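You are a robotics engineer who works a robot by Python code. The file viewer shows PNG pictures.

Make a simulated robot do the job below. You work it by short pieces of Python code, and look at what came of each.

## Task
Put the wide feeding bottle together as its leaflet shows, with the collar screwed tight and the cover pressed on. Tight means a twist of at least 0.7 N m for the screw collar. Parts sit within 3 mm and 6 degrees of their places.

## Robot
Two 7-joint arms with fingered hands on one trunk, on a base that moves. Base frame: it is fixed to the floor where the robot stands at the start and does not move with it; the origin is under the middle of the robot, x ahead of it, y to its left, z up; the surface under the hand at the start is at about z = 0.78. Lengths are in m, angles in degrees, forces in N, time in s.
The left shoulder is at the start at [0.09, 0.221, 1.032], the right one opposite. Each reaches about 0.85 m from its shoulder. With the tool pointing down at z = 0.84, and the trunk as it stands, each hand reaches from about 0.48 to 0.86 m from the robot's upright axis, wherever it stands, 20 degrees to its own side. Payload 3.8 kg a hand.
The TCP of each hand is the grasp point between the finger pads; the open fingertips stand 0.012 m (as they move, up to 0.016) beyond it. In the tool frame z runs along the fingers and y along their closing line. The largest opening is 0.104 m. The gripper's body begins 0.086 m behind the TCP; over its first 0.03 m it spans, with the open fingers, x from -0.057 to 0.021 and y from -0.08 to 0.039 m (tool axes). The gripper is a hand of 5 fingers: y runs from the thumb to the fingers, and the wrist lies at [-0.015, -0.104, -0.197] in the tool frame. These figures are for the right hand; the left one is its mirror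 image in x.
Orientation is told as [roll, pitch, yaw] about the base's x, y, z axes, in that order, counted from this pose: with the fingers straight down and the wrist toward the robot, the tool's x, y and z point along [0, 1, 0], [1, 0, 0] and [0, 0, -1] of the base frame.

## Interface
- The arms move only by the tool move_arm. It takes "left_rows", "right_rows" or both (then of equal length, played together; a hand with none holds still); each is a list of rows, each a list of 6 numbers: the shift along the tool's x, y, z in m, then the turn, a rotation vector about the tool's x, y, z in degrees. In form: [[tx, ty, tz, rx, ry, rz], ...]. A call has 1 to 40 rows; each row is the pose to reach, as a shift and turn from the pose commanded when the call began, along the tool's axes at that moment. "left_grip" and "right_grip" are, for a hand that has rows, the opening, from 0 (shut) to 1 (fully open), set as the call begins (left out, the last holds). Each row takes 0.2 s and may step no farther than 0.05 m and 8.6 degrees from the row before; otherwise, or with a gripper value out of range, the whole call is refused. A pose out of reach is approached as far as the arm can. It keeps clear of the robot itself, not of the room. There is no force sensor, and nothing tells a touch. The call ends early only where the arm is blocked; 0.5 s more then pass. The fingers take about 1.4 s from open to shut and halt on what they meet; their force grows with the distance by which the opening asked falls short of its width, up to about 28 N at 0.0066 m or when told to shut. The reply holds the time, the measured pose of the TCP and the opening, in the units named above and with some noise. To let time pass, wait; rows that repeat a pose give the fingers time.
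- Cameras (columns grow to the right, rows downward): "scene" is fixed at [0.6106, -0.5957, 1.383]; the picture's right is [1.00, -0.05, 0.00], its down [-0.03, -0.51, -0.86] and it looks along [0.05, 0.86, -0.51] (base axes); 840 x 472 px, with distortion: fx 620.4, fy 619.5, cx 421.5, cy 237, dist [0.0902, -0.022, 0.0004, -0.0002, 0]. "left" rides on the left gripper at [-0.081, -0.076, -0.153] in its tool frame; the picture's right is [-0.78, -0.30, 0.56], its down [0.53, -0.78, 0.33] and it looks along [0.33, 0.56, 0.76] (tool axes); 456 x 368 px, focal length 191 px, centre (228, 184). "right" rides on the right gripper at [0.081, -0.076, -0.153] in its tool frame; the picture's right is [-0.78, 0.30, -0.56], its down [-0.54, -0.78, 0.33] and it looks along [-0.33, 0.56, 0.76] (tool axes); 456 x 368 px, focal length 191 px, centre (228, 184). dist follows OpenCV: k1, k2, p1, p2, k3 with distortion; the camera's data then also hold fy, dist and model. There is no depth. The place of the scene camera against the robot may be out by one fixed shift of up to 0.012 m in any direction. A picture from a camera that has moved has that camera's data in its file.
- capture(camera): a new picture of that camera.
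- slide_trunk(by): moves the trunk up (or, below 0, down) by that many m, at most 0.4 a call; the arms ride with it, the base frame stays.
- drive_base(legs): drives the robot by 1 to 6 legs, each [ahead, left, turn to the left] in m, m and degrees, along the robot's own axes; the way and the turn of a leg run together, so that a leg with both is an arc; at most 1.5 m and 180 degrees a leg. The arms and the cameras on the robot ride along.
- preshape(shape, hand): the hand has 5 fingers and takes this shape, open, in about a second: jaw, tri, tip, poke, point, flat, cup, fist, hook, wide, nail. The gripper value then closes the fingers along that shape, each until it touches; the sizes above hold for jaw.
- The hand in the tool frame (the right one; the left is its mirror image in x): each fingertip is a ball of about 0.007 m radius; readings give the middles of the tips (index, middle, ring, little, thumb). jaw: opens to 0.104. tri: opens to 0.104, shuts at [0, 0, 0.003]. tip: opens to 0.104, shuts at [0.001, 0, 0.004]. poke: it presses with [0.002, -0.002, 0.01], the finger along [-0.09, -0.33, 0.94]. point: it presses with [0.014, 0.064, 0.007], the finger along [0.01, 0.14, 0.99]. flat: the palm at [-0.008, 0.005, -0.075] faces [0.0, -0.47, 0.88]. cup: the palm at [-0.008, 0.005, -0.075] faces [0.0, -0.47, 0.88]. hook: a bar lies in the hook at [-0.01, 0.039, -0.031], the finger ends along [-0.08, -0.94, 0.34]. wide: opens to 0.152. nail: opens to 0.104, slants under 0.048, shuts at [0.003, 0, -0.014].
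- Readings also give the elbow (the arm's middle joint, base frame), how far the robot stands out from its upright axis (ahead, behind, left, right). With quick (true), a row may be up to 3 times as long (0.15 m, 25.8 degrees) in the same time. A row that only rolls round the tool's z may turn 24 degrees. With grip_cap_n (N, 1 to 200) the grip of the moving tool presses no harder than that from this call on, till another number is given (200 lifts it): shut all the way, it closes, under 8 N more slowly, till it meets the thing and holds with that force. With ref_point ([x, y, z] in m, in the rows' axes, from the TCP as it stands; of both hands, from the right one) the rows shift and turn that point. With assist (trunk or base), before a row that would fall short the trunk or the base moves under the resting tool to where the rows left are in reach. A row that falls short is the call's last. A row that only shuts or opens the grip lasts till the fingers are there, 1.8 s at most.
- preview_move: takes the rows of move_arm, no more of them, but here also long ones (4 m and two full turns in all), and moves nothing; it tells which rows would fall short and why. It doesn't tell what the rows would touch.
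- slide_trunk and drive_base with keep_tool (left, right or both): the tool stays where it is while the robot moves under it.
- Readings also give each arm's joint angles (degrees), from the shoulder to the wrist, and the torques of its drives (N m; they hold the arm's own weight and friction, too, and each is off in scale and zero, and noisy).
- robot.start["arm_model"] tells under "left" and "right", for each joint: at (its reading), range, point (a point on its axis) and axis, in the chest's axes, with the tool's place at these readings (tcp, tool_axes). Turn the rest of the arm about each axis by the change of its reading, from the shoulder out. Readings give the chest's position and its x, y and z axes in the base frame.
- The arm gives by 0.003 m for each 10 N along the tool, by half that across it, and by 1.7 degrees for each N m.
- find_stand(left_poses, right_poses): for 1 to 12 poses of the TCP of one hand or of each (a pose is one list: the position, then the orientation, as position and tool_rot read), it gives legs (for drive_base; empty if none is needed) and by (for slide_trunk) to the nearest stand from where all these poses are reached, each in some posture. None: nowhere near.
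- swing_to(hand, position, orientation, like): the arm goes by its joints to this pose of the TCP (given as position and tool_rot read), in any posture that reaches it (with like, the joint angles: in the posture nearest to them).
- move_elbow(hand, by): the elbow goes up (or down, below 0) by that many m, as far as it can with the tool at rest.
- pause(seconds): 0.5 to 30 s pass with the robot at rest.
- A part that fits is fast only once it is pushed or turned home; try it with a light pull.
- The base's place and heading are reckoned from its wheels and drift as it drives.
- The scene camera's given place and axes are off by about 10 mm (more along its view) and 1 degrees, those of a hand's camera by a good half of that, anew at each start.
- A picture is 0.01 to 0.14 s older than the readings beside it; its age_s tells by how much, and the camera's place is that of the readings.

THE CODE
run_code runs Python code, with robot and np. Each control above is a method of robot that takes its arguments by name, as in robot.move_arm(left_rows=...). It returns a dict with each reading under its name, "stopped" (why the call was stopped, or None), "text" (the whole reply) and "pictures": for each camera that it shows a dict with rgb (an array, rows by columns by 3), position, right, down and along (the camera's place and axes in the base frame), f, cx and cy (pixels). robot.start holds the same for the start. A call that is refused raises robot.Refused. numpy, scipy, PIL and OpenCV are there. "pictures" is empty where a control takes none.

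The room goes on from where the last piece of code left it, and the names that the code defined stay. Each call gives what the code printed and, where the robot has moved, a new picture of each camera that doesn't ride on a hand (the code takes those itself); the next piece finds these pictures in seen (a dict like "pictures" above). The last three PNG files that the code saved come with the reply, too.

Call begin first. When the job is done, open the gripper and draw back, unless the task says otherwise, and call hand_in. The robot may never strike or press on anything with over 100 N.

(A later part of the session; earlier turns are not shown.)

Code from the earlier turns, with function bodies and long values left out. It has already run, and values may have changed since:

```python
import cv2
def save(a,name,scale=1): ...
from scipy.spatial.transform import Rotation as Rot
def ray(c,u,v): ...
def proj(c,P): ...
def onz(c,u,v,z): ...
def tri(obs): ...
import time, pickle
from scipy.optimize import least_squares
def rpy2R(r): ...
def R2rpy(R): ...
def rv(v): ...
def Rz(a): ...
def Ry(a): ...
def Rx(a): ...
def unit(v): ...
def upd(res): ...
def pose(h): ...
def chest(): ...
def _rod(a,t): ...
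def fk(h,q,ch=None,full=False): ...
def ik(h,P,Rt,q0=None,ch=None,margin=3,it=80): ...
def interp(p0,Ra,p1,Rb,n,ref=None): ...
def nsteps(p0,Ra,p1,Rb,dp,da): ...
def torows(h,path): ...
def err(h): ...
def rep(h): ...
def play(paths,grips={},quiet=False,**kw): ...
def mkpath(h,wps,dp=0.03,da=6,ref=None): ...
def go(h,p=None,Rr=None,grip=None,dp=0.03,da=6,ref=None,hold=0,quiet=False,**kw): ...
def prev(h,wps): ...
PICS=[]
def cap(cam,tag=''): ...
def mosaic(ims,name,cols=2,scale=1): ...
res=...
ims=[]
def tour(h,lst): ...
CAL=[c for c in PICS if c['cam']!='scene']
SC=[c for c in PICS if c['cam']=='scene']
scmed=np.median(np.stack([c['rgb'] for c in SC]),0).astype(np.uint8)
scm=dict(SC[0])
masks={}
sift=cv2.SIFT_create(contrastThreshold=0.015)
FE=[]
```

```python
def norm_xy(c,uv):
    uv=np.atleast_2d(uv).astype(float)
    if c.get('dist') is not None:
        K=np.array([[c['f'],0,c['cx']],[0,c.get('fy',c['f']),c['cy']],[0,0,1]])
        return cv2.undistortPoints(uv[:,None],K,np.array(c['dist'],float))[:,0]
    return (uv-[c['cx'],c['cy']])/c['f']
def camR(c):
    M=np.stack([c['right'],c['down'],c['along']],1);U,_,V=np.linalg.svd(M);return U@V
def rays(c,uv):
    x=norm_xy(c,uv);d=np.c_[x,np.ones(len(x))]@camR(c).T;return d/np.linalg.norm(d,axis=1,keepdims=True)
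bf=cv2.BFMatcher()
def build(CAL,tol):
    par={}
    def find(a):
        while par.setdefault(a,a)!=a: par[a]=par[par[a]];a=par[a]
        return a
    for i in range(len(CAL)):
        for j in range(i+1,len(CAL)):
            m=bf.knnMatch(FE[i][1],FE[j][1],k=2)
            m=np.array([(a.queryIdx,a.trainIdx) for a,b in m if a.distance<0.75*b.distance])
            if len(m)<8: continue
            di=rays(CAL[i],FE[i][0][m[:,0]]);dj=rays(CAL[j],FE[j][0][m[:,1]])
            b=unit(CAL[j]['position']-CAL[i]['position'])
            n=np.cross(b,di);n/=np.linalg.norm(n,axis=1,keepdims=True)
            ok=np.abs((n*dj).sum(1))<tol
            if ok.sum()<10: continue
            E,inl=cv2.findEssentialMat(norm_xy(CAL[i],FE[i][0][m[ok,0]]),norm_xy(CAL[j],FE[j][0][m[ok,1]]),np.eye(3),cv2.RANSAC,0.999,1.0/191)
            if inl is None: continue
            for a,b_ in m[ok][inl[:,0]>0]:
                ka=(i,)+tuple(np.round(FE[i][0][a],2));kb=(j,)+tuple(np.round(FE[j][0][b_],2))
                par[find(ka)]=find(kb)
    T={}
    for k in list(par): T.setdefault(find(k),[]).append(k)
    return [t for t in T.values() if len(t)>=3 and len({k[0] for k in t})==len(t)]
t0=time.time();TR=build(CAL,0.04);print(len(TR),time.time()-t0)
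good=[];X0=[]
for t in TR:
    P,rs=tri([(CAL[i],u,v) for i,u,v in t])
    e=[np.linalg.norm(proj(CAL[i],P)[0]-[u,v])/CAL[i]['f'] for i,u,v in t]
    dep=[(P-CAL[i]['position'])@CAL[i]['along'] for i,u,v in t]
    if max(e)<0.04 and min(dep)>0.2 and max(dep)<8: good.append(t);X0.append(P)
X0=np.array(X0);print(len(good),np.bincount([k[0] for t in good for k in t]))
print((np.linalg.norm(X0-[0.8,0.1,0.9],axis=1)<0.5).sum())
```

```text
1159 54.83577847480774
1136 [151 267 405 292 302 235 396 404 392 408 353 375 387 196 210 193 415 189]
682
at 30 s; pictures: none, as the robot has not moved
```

```python
import scipy.sparse as sp, scipy.sparse.linalg as spl
ci={'right':0,'left':1,'scene':2}
def run_ba(CAL,good,X0,sp_=0.0005,sr_=0.001,iters=25,useF=False):
    oi=np.array([k[0] for t in good for k in t]);oj=np.array([j for j,t in enumerate(good) for k in t])
    xy=np.array([norm_xy(CAL[k[0]],k[1:])[0] for t in good for k in t])
    N=len(CAL);cid=np.array([ci[c['cam']] for c in CAL]);F=np.array([c['f'] for c in CAL])
    Rn=np.array([camR(c) for c in CAL]);Pn=np.array([c['position'] for c in CAL])
    nc=27+6*N
    def res(th,X):
        g=th[:27].reshape(3,9);pi=th[27:].reshape(N,6)
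        Rc=Rn@Rot.from_rotvec(g[cid,3:6]+pi[:,3:]).as_matrix();Pc=Pn+np.einsum('nij,nj->ni',Rn,g[cid,:3]+pi[:,:3])
        Y=np.einsum('nji,nj->ni',Rc[oi],X[oj]-Pc[oi]);gg=g[cid[oi]]
        return (Y[:,:2]/Y[:,2:]*(1+gg[:,6:7])+gg[:,7:9]-xy)*F[oi][:,None]
    sig=np.r_[np.tile([.008]*3+[.015]*3+([.01,.005,.005] if useF else [1e-6]*3),3),np.tile([sp_]*3+[sr_]*3,N)]
    sig[18:21]=0.02;sig[21:24]=0.03
    th=np.zeros(nc);X=X0.copy()
    for it in range(iters):
        r0=res(th,X);e=np.linalg.norm(r0,axis=1);s=max(0.35,3*0.7**it)
        w=np.repeat(1/np.sqrt(1+(e/s)**2)/0.3,2)
        Jc=np.zeros((r0.size,nc))
        for k in range(nc): d=th.copy();d[k]+=1e-6;Jc[:,k]=(res(d,X)-r0).ravel()/1e-6
        rows=[];cols=[];vals=[]
        for k in range(3):
            d=X.copy();d[:,k]+=1e-6;rows.append(np.arange(r0.size));cols.append(np.repeat(oj*3+k,2));vals.append((res(th,d)-r0).ravel()/1e-6)
        Jx=sp.csr_matrix((np.concatenate(vals),(np.concatenate(rows),np.concatenate(cols))),shape=(r0.size,X.size))
        J=sp.diags(w)@sp.hstack([sp.csr_matrix(Jc),Jx]).tocsr()
        H=(J.T@J+sp.diags(np.r_[1/sig**2,np.ones(X.size)*10])).tocsc()
        b=-J.T@(w*r0.ravel());b[:nc]-=th/sig**2
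        lu=spl.splu(H);d=lu.solve(b);th+=d[:nc];X+=d[nc:].reshape(-1,3)
    e=np.linalg.norm(res(th,X),axis=1)
    sd=np.array([np.sqrt(lu.solve(np.eye(1,H.shape[0],k)[0])[k]) for k in range(27)])
    print('median px',[round(float(np.median(e[cid[oi]==k])),3) for k in range(3)])
    for k,n in enumerate(ci):
        g=th[9*k:9*k+9];s=sd[9*k:9*k+9];print(n,'mm',g[:3]*1000,'+-',np.round(s[:3]*1000,1),'deg',np.degrees(g[3:6]),'+-',np.round(np.degrees(s[3:6]),2),'f',g[6:],s[6:])
    pi=th[27:].reshape(N,6);print('per image sd',pi[:,:3].std(0)*1000,np.degrees(pi[:,3:].std(0)))
    return th,X,e,oi,oj
th,X,e,oi,oj=run_ba(CAL,good,X0)
thf,Xf,ef,_,_=run_ba(CAL,good,X0,useF=True)
```

```text
median px [0.18, 0.198, 0.143]
right mm [-2.296   5.0653  5.8551] +- [0.6 0.5 0.7] deg [-0.1083 -0.4946  0.5348] +- [0.05 0.05 0.05] f [ 0. -0. -0.] [0. 0. 0.]
left mm [-2.3758  3.4977 10.9148] +- [0.6 0.6 0.7] deg [ 0.078  -0.5731  0.3223] +- [0.05 0.05 0.05] f [ 0. -0. -0.] [0. 0. 0.]
scene mm [ 3.2978 14.1165 11.3411] +- [1.9 1.5 1.4] deg [-0.3024  0.9239 -0.438 ] +- [0.09 0.12 0.1 ] f [ 0.  0. -0.] [0. 0. 0.]
per image sd [0.3726 0.3631 0.386 ] [0.0503 0.0495 0.0408]
median px [0.178, 0.194, 0.145]
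right mm [-2.6742  4.3283  6.117 ] +- [0.6 0.6 0.8] deg [-0.0413 -0.5661  0.5019] +- [0.06 0.06 0.05] f [-0.0001 -0.0024 -0.0018] [0.001  0.0009 0.0008]
left mm [-2.9572  3.1699 10.4184] +- [0.6 0.6 0.8] deg [ 0.1966 -0.6425  0.305 ] +- [0.06 0.06 0.05] f [ 0.0013 -0.0017 -0.0025] [0.001  0.0008 0.0009]
scene mm [ 3.4222 14.6836 10.3042] +- [2.4 1.7 5.6] deg [-0.229   0.8941 -0.5049] +- [0.25 0.3  0.11] f [ 0.0006 -0.0005 -0.0007] [0.0061 0.0043 0.0037]
per image sd [0.3627 0.3724 0.3554] [0.0518 0.0474 0.0403]
at 30 s; pictures: none, as the robot has not moved
```

```python
G=thf[:27].reshape(3,9).copy();PI=thf[27:].reshape(-1,6)
def fix(c,pi=np.zeros(6)):
    g=G[ci[c['cam']]];Rn=camR(c);Rc=Rn@Rot.from_rotvec(g[3:6]+pi[3:]).as_matrix()
    d=dict(c);d['position']=c['position']+Rn@(g[:3]+pi[:3]);d['right'],d['down'],d['along']=Rc.T
    d['f']=c['f']*(1+g[6]);d['fy']=c.get('fy',c['f'])*(1+g[6]);d['cx']=c['cx']+g[7]*c['f'];d['cy']=c['cy']+g[8]*c['f']
    return d
CF=[fix(c,PI[i]) for i,c in enumerate(CAL)]
SCN=CF[-1]
def shot(cam,tag=''):
    c=cap(cam,tag)
    if cam=='scene':
        d=dict(SCN);d.update({k:v for k,v in c.items() if k=='rgb' or k.startswith('left_') or k.startswith('right_')});return d
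    return fix(c)
L,R=CF[1],CF[0];sc=SCN
print('vent tip',tri([(sc,428.5,366),(L,379,46),(R,169.5,169)]))
print('vent base',tri([(sc,427,436),(L,378,88),(R,156,186)]))
print('teat tip',tri([(sc,563,325),(L,276,80.5),(R,147.5,96)]))
print('collar top',tri([(sc,479.5,263),(L,239.5,143),(R,47,66)]))
print('cover top',tri([(sc,320.5,313),(L,334,174),(R,23,184)]))
print('bottle base',tri([(sc,451,301),(L,269,144),(R,66,108)]))
# leaflet plane
m=np.linalg.norm(Xf-[0.92,0.2,0.93],axis=1)<0.26
Pts=Xf[m]
for it in range(6):
    c0=Pts.mean(0);n=np.linalg.svd(Pts-c0)[2][2];d=(Pts-c0)@n;Pts=Pts[np.abs(d)<max(0.002,2*d.std())]
if n[2]<0:n=-n
LFc,LFn=c0,n;print(c0,n,len(Pts),d.std())
ex=unit(np.cross([0,0,1],n));ey=np.cross(n,ex)
def rect(c,res=0.0003,w=0.46,h=0.34):
    u,v=np.meshgrid(np.arange(-w/2,w/2,res),np.arange(h/2,-h/2,-res))
    P=LFc+u[...,None]*ex+v[...,None]*ey;uv=proj(c,P.reshape(-1,3)).reshape(u.shape+(2,)).astype(np.float32)
    return cv2.remap(c['rgb'],uv[...,0],uv[...,1],cv2.INTER_CUBIC)
save(rect(sc),'rs.png');save(rect(CF[7]),'rr.png')
```

```text
vent tip (array([ 0.661 , -0.0841,  0.8941]), [0.0003, 0.0003, 0.0004])
vent base (array([ 0.6608, -0.0844,  0.7856]), [0.0011, 0.0008, 0.0013])
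teat tip (array([0.8577, 0.0627, 0.8265]), [0.0002, 0.0012, 0.0012])
collar top (array([0.77  , 0.2497, 0.806 ]), [0.0017, 0.0009, 0.0016])
cover top (array([0.5235, 0.1007, 0.8265]), [0.0025, 0.0029, 0.0004])
bottle base (array([0.7171, 0.1773, 0.7831]), [0.0019, 0.0011, 0.0024])
[0.9677 0.2296 0.9486] [-0.8032 -0.3233  0.5004] 459 0.00104136332439514
at 30 s; pictures: rs.png, rr.png
```

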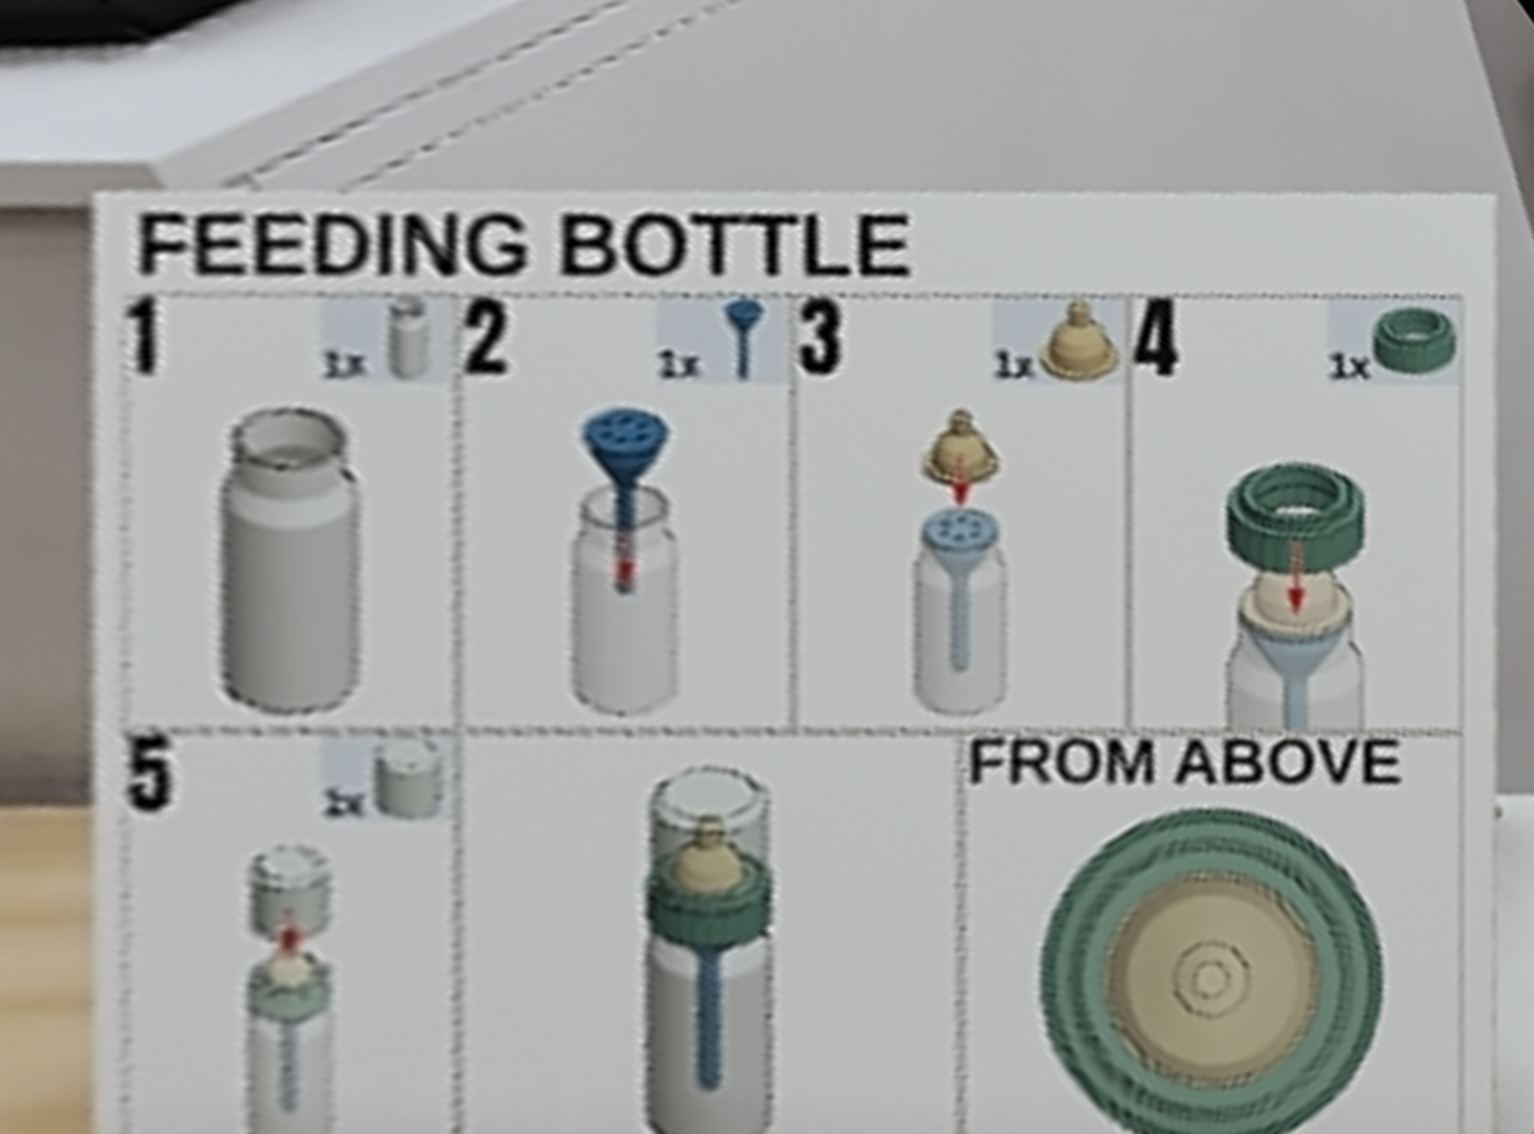

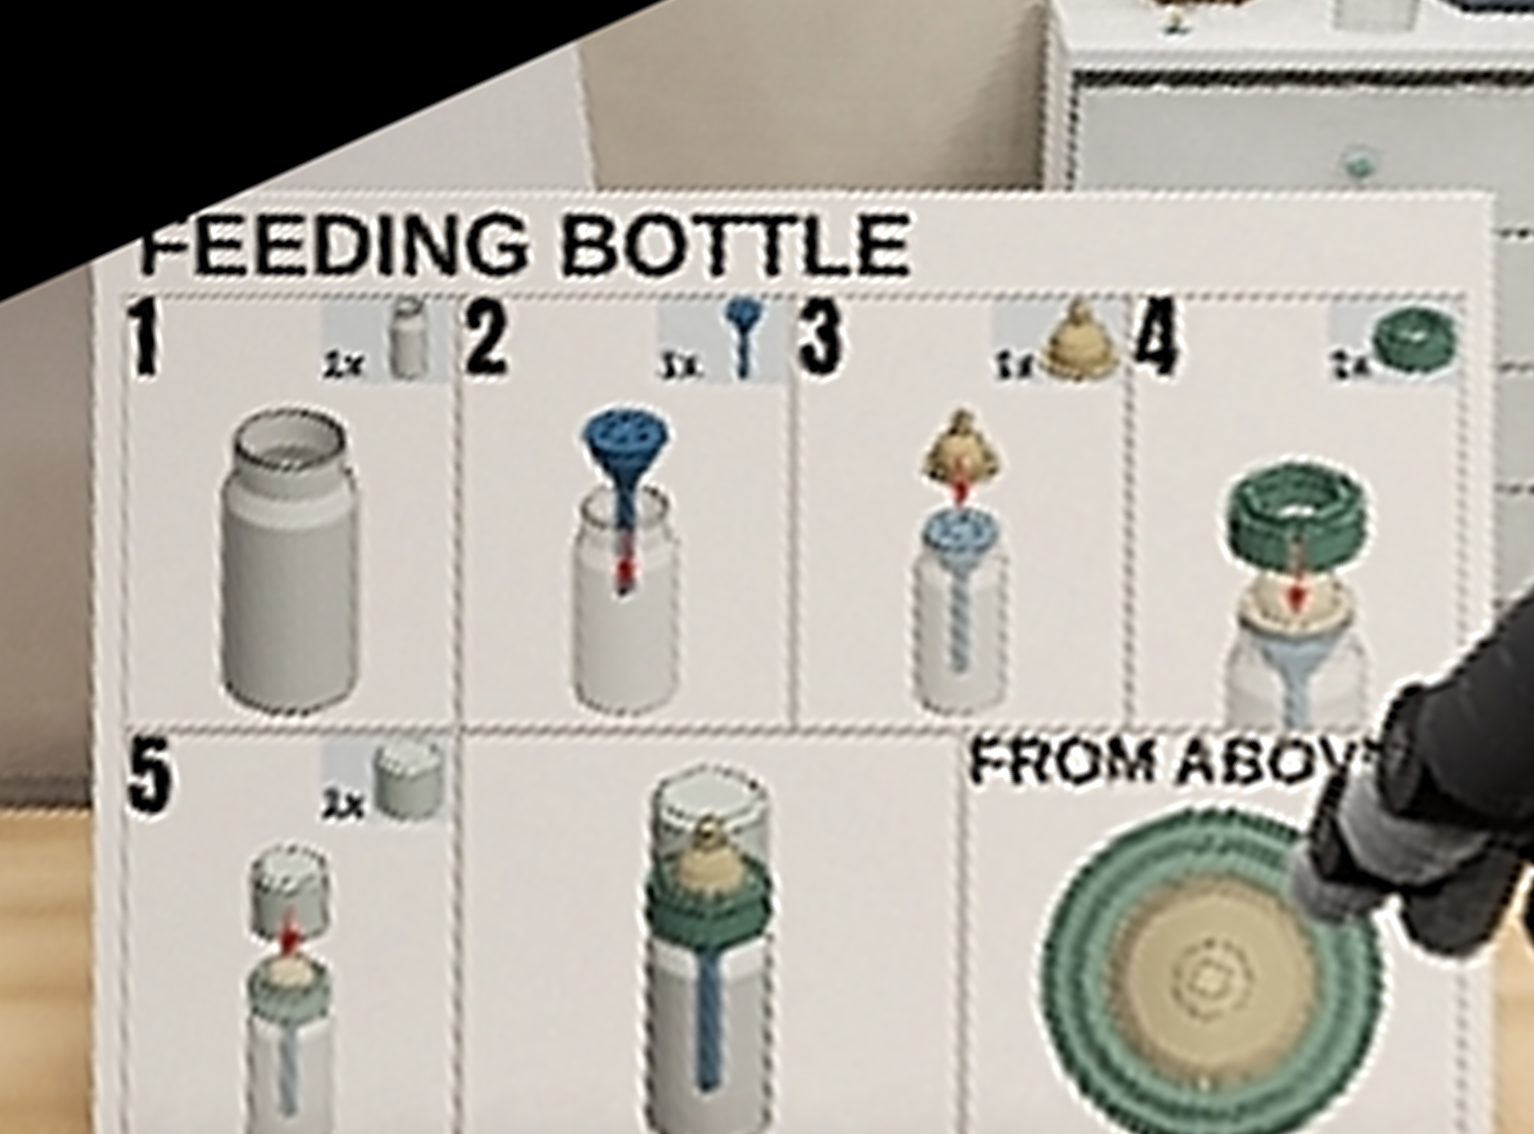

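```python
def vcam(c,P,up=(0,0,1),half=0.05,n=400):
    # virtual camera looking at P, scale: +-half m at P
    P=np.array(P,float);o=c['position'];a=unit(P-o);r=unit(np.cross(a,up));d=np.cross(a,r);D=np.linalg.norm(P-o)
    f=n/2/half*D;v=dict(position=o,right=r,down=d,along=a,f=f,cx=n/2,cy=n/2)
    u_,v_=np.meshgrid(np.arange(n),np.arange(n));Q=o+a+((u_-n/2)/f)[...,None]*r+((v_-n/2)/f)[...,None]*d
    uv=proj(c,Q.reshape(-1,3)).reshape(n,n,2).astype(np.float32)
    v['rgb']=cv2.remap(c['rgb'],uv[...,0],uv[...,1],cv2.INTER_CUBIC);return v
def circ(P,ax,r,n=48):
    ax=unit(ax);e1=unit(np.cross(ax,[0.3,0.9,0.1]));e2=np.cross(ax,e1);t=np.linspace(0,2*np.pi,n,endpoint=False)
    return np.array(P)+r*(np.cos(t)[:,None]*e1+np.sin(t)[:,None]*e2)
def draw(v,P,prof,ax=(0,0,1),col=(255,0,0),im=None,n=36):
    im=v['rgb'].copy() if im is None else im
    for r,z in prof:
        for q in proj(v,circ(np.array(P)+unit(ax)*z,ax,r,n)):
            if np.abs(q).max()<5000: cv2.circle(im,(int(round(q[0])),int(round(q[1]))),1,col,-1)
    return im
ZT=0.783
OBJ=dict(vent=np.array([0.661,-0.0843,ZT]),teat=np.array([0.8577,0.0627,ZT]),collar=np.array([0.77,0.2497,ZT]),cover=np.array([0.5235,0.1007,ZT]),bottle=np.array([0.7171,0.1773,ZT]))
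PROF=dict(vent=[(0.0245,0),(0.0245,0.002),(0.02,0.01),(0.005,0.04),(0.005,0.111)],teat=[(0.0245,0),(0.0245,0.002),(0.018,0.012),(0.006,0.034),(0.006,0.041)],collar=[(0.031,0),(0.031,0.018),(0.025,0.025),(0.019,0.025)],cover=[(0.029,0),(0.029,0.042),(0.026,0.046)],bottle=[(0.031,0),(0.031,0.1),(0.025,0.115),(0.025,0.13)])
def show(name,cams,half,zc,fn='m.png',raw=True,n=360):
    vs=[vcam(c,OBJ[name]+[0,0,zc],half=half,n=n) for c in cams]
    mosaic(([v['rgb'] for v in vs] if raw else [])+[draw(v,OBJ[name],PROF[name]) for v in vs],fn,len(cams))
show('vent',[SCN,CF[4],CF[5],CF[8],CF[12]],0.065,0.05,'a.png')
show('bottle',[SCN,CF[6],CF[7],CF[8],CF[14]],0.08,0.065,'b.png')
show('collar',[SCN,CF[9],CF[11],CF[14],CF[16]],0.045,0.012,'c.png')
```

```text
at 30 s; pictures: a.png, b.png, c.png
```

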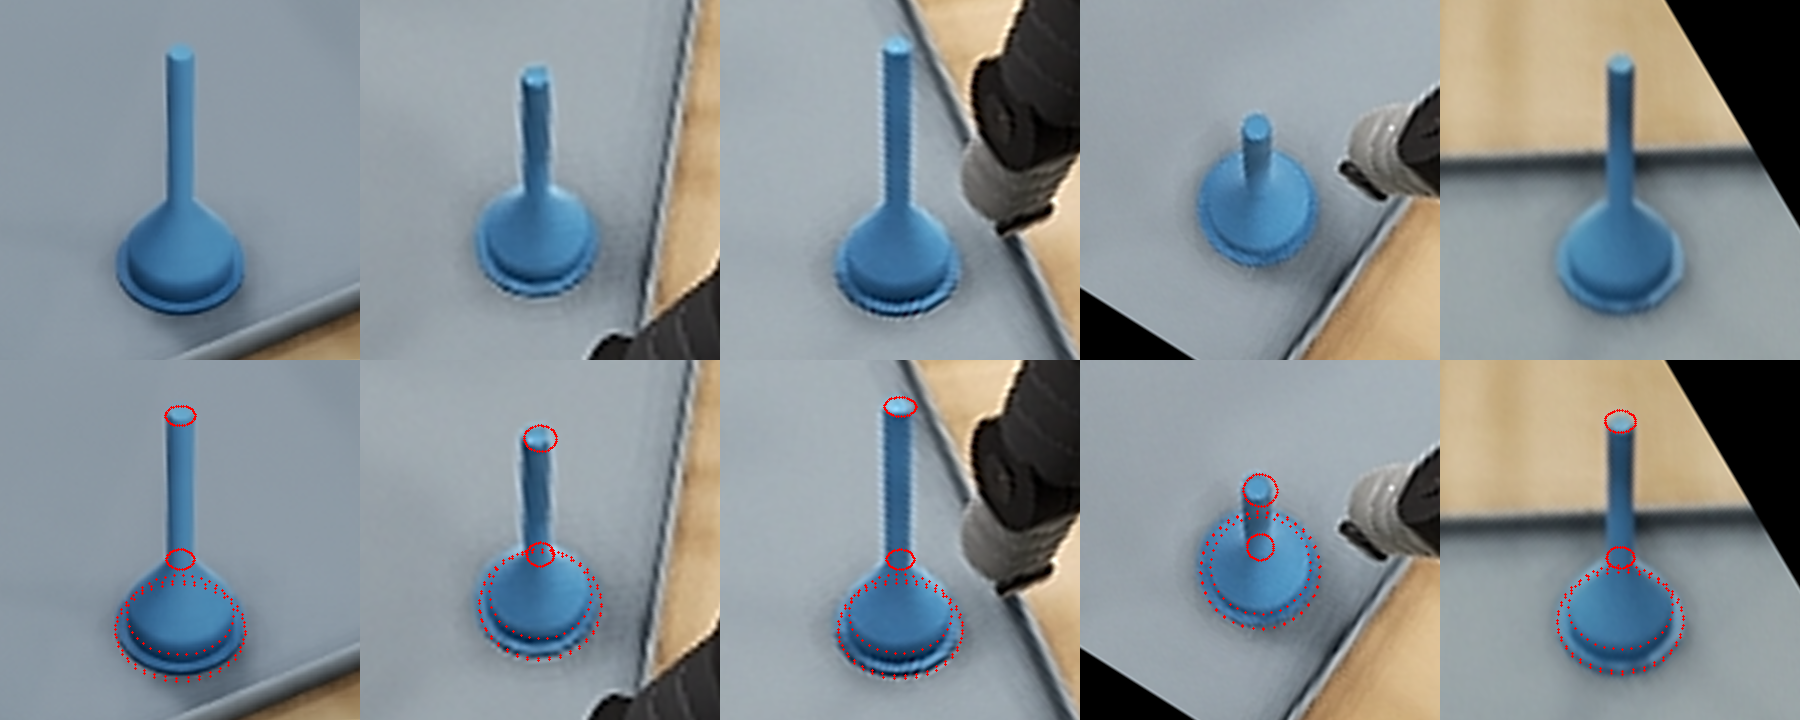

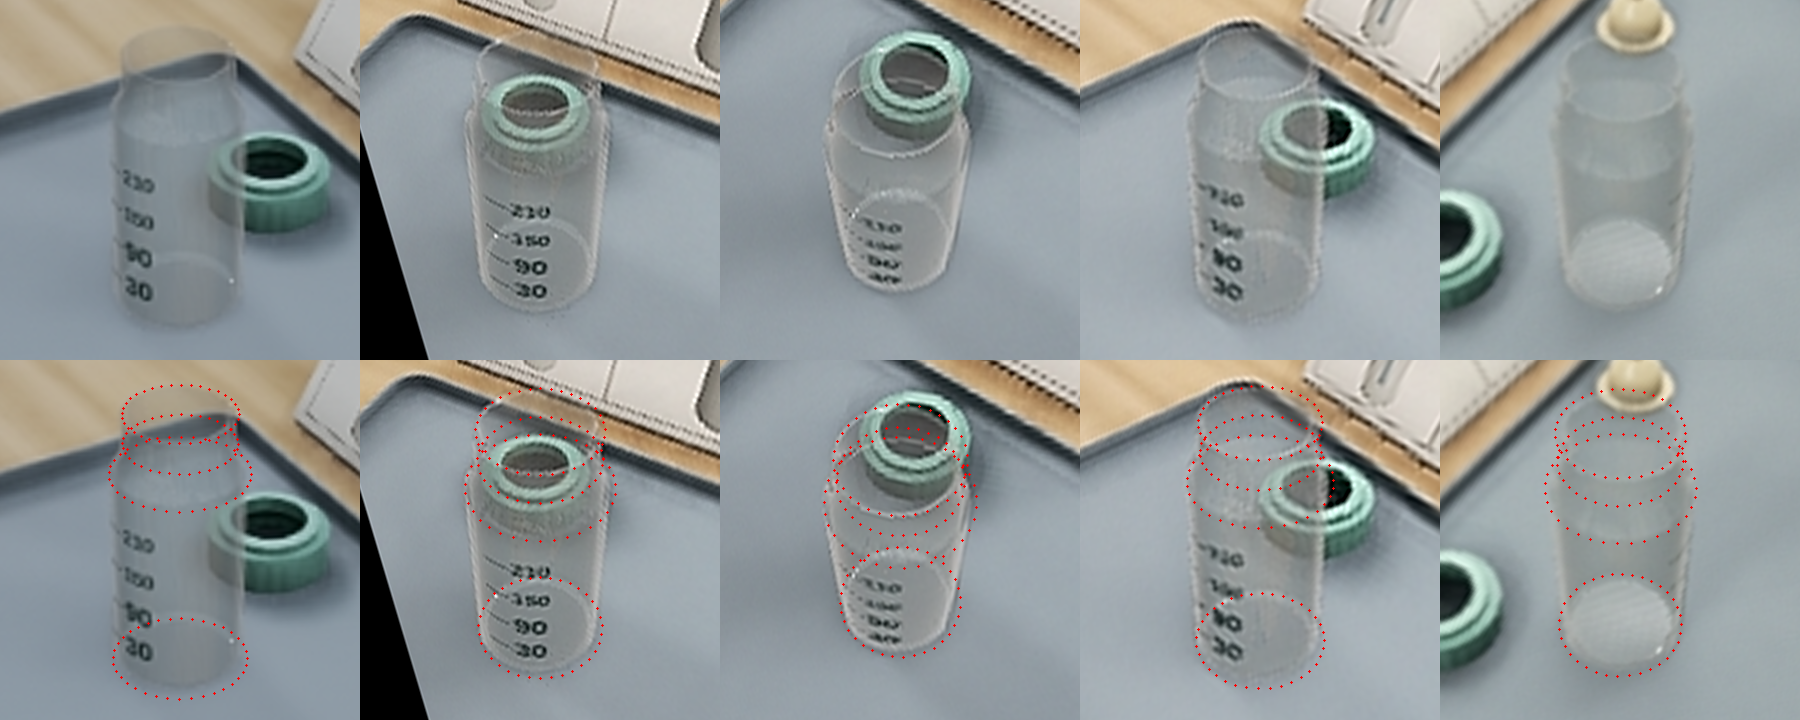

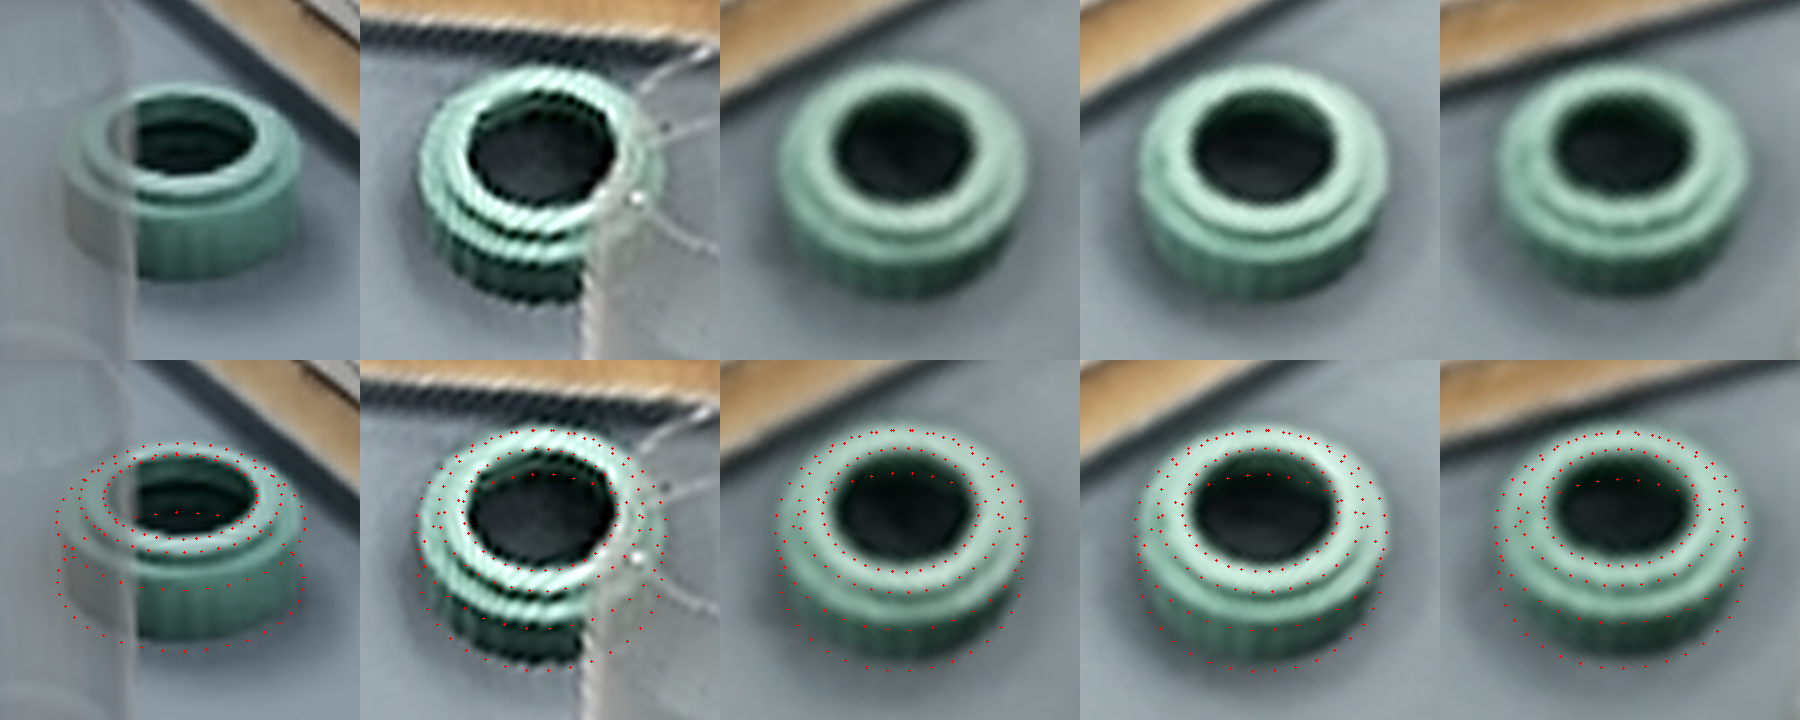

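```python
from scipy.ndimage import map_coordinates, gaussian_filter1d
def projf(c,P):
    X=(np.atleast_2d(P)-c['position'])@np.stack([c['right'],c['down'],c['along']],1)
    x=X[:,:2]/X[:,2:]
    if c.get('dist') is not None:
        k=c['dist'];r2=(x**2).sum(1,keepdims=True);x=x*(1+k[0]*r2+k[1]*r2**2)+np.c_[2*k[2]*x[:,0]*x[:,1]+k[3]*(r2[:,0]+2*x[:,0]**2),k[2]*(r2[:,0]+2*x[:,1]**2)+2*k[3]*x[:,0]*x[:,1]]
    return x*[c['f'],c.get('fy',c['f'])]+[c['cx'],c['cy']]
def basis(ax):
    ax=unit(ax);e1=unit(np.cross(ax,[0.3,0.9,0.1]));return e1,np.cross(ax,e1),ax
def surf(P,ax,prof,seg,s,t):
    e1,e2,ax=basis(ax);pr=np.array(prof);rz=pr[seg]*(1-s[:,None])+pr[np.minimum(seg+1,len(pr)-1)]*s[:,None]
    return P+rz[:,1:]*ax+rz[:,:1]*(np.cos(t)[:,None]*e1+np.sin(t)[:,None]*e2)
def outline(c,P,ax,prof,nt=48):
    # samples (seg,s,t,normal2d) on the silhouette
    e1,e2,a=basis(ax);pr=np.array(prof);t=np.linspace(0,2*np.pi,nt,endpoint=False)
    C=[projf(c,surf(P,ax,prof,np.full(nt,i),np.zeros(nt),t)) for i in range(len(pr))]
    H=[cv2.convexHull(np.vstack([C[i],C[min(i+1,len(pr)-1)]]).astype(np.float32)) for i in range(max(1,len(pr)-1))]
    out=[]
    def vis(q): return all(cv2.pointPolygonTest(h,(float(q[0]),float(q[1])),True)<0.08 for h in H)
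    for i,Ci in enumerate(C):
        T=np.roll(Ci,-1,0)-np.roll(Ci,1,0);N=np.c_[T[:,1],-T[:,0]];N/=np.linalg.norm(N,axis=1,keepdims=True)+1e-12
        N*=np.sign(((Ci-Ci.mean(0))*N).sum())
        st=max(1,int(round(0.012/max(pr[i,0],0.002))))
        for k in range(0,nt,st):
            if vis(Ci[k]): out.append((i,0,t[k],*N[k]))
    o=c['position']-P;ox,oy,oz=o@e1,o@e2,o@a;rho=np.hypot(ox,oy);ph=np.arctan2(oy,ox)
    for i in range(len(pr)-1):
        dz=pr[i+1,1]-pr[i,1]
        if abs(dz)<0.004: continue
        cs=(pr[i,0]+(pr[i+1,0]-pr[i,0])/dz*(oz-pr[i,1]))/rho
        if abs(cs)>=1: continue
        for sg in(1,-1):
            tt=ph+sg*np.arccos(cs);m=max(2,int(abs(dz)/0.003));s=(np.arange(m)+0.5)/m
            q=projf(c,surf(P,ax,prof,np.full(m,i),s,np.full(m,tt)));T=q[-1]-q[0];N=unit([T[1],-T[0]]);N*=np.sign((q[0]-C[i].mean(0))@N)
            for k in range(m):
                if vis(q[k]): out.append((i,s[k],tt,*N))
    return np.array(out)
def edges(c,q,N,w,mode):
    d=np.arange(-w-1,w+1.01,0.2);Q=q[:,None]+d[None,:,None]*N[:,None]
    I=np.stack([map_coordinates(c['rgb'][...,k].astype(float),[Q[...,1],Q[...,0]],order=1,mode='nearest') for k in range(3)],-1)
    if mode=='ridge': g=-gaussian_filter1d(I.mean(-1),3,axis=1,order=2)*25
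    elif mode=='any': g=np.linalg.norm(gaussian_filter1d(I,2.5,axis=1,order=1),axis=-1)*5
    else: g=-gaussian_filter1d(I@np.array(mode,float),2.5,axis=1,order=1)*5
    g=g[:,5:-5];d=d[5:-5];k=g.argmax(1);ok=(k>0)&(k<len(d)-1)&(g.max(1)>1.5)
    H,W=c['rgb'].shape[:2];ok&=(q[:,0]>3)&(q[:,0]<W-4)&(q[:,1]>3)&(q[:,1]<H-4)
    if c.get('mask') is not None:
        ok&=c['mask'][np.clip(q[:,1].astype(int),0,H-1),np.clip(q[:,0].astype(int),0,W-1)]>0
    return d[k],ok
def fitsil(cams,model,x0,sig,mode='any',ws=(3,2,1.5,1.2),verbose=True):
    # model(x,cam)-> list of (P,ax,prof)
    x=np.array(x0,float);x0=x.copy();sig=np.array(sig,float)
    for w in ws:
        D=[]
        for c in cams:
            for j,(P,ax,prof) in enumerate(model(x,c)):
                if (P-c['position'])@c['along']<0.03: continue
                o=outline(c,P,ax,prof)
                if len(o)==0: continue
                sg=o[:,0].astype(int);q=projf(c,surf(P,ax,prof,sg,o[:,1],o[:,2]))
                d,ok=edges(c,q,o[:,3:],w,mode[j] if isinstance(mode,list) else mode)
                if ok.sum(): D.append((c,j,sg[ok],o[ok],(q+d[:,None]*o[:,3:])[ok]))
        def f(x):
            r=[((projf(c,surf(*model(x,c)[j],sg,o[:,1],o[:,2]))-tq)*o[:,3:]).sum(1) for c,j,sg,o,tq in D]
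            return np.r_[np.concatenate(r),0.3*(x-x0)/sig]
        sol=least_squares(f,x,loss='cauchy',f_scale=max(0.4,w/4),x_scale=sig);x=sol.x
    if verbose: print('n',len(sol.fun),'med px',round(float(np.median(np.abs(sol.fun))),2))
    return x
for c in CF: c['mask']=masks[c['cam']] if c['cam']!='scene' else None
Z=np.array([0,0,1.])
def mv(x,c): return [(x[:3],Z,[(x[3],0),(x[3],0.002),(x[4],0.0021),(x[4],0.009),(x[5],x[6]),(x[5],x[7])])]
print('vent',fitsil(CF,mv,[0.661,-0.0843,0.784,0.024,0.0195,0.0045,0.035,0.11],[.003]*8))
def mt(x,c): return [(x[:3],Z,[(x[3],0),(x[3],0.002),(x[4],0.0021),(x[4],0.01),(x[5],0.018),(x[6],0.025),(x[7],0.030),(x[7],x[8]-0.004),(0.003,x[8])])]
xt=fitsil(CF,mt,[0.8577,0.0627,0.784,0.024,0.017,0.016,0.012,0.006,0.043],[.003]*9,mode=(1,0,-0.7));print('teat',xt)
def mc(x,c): return [(x[:3],Z,[(x[3],0),(x[3],x[4]),(x[5],x[4]+0.0001),(x[5],x[6])])]
print('collar',fitsil([CF[i] for i in (1,8,9,10,11,14,16,17)],mc,[0.7705,0.2497,0.784,0.030,0.02,0.024,0.025],[.003]*7))
def mk(x,c): return [(x[:3],Z,[(x[3],0),(x[3],x[4]-0.003),(x[3]-0.003,x[4])])]
xk=fitsil(CF,mk,[0.5235,0.1007,0.784,0.028,0.046],[.003]*5,mode=(0.3,0.7,-1));print('cover',xk)
def mb(x,c): return [(x[:3],Z,[(x[3]-0.002,0),(x[3],0.004),(x[3],x[4]),(x[5],x[4]+0.012),(x[5],x[6])])]
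xb=fitsil(CF,mb,[0.716,0.1773,0.784,0.030,0.1,0.0245,0.128],[.003]*7,mode=(1,0,-1));print('bottle',xb)
for n,m,x in(('teat',mt,xt),('cover',mk,xk),('bottle',mb,xb)):
    OBJ[n],_,PROF[n]=m(x,None)[0]
show('teat',[SCN,CF[6],CF[7],CF[8],CF[12]],0.035,0.02,'a.png')
show('bottle',[SCN,CF[6],CF[7],CF[8],CF[14]],0.08,0.065,'b.png')
show('cover',[SCN,CF[2],CF[3],CF[5],CF[15]],0.045,0.025,'c.png')
```

```text
n 1328 med px 0.2
vent [ 0.6605 -0.0831  0.7881  0.0208  0.0173  0.0044  0.0308  0.1057]
n 1538 med px 0.2
teat [0.8575 0.0632 0.7866 0.0244 0.0189 0.0157 0.0107 0.0067 0.0405]
n 516 med px 0.19
collar [0.7702 0.2492 0.7848 0.03   0.0192 0.028  0.0216]
n 902 med px 0.38
cover [0.5241 0.0996 0.7853 0.0278 0.0466]
n 1894 med px 0.2
bottle [0.7158 0.1781 0.7852 0.03   0.0987 0.0247 0.1269]
at 30 s; pictures: a.png, b.png, c.png
```

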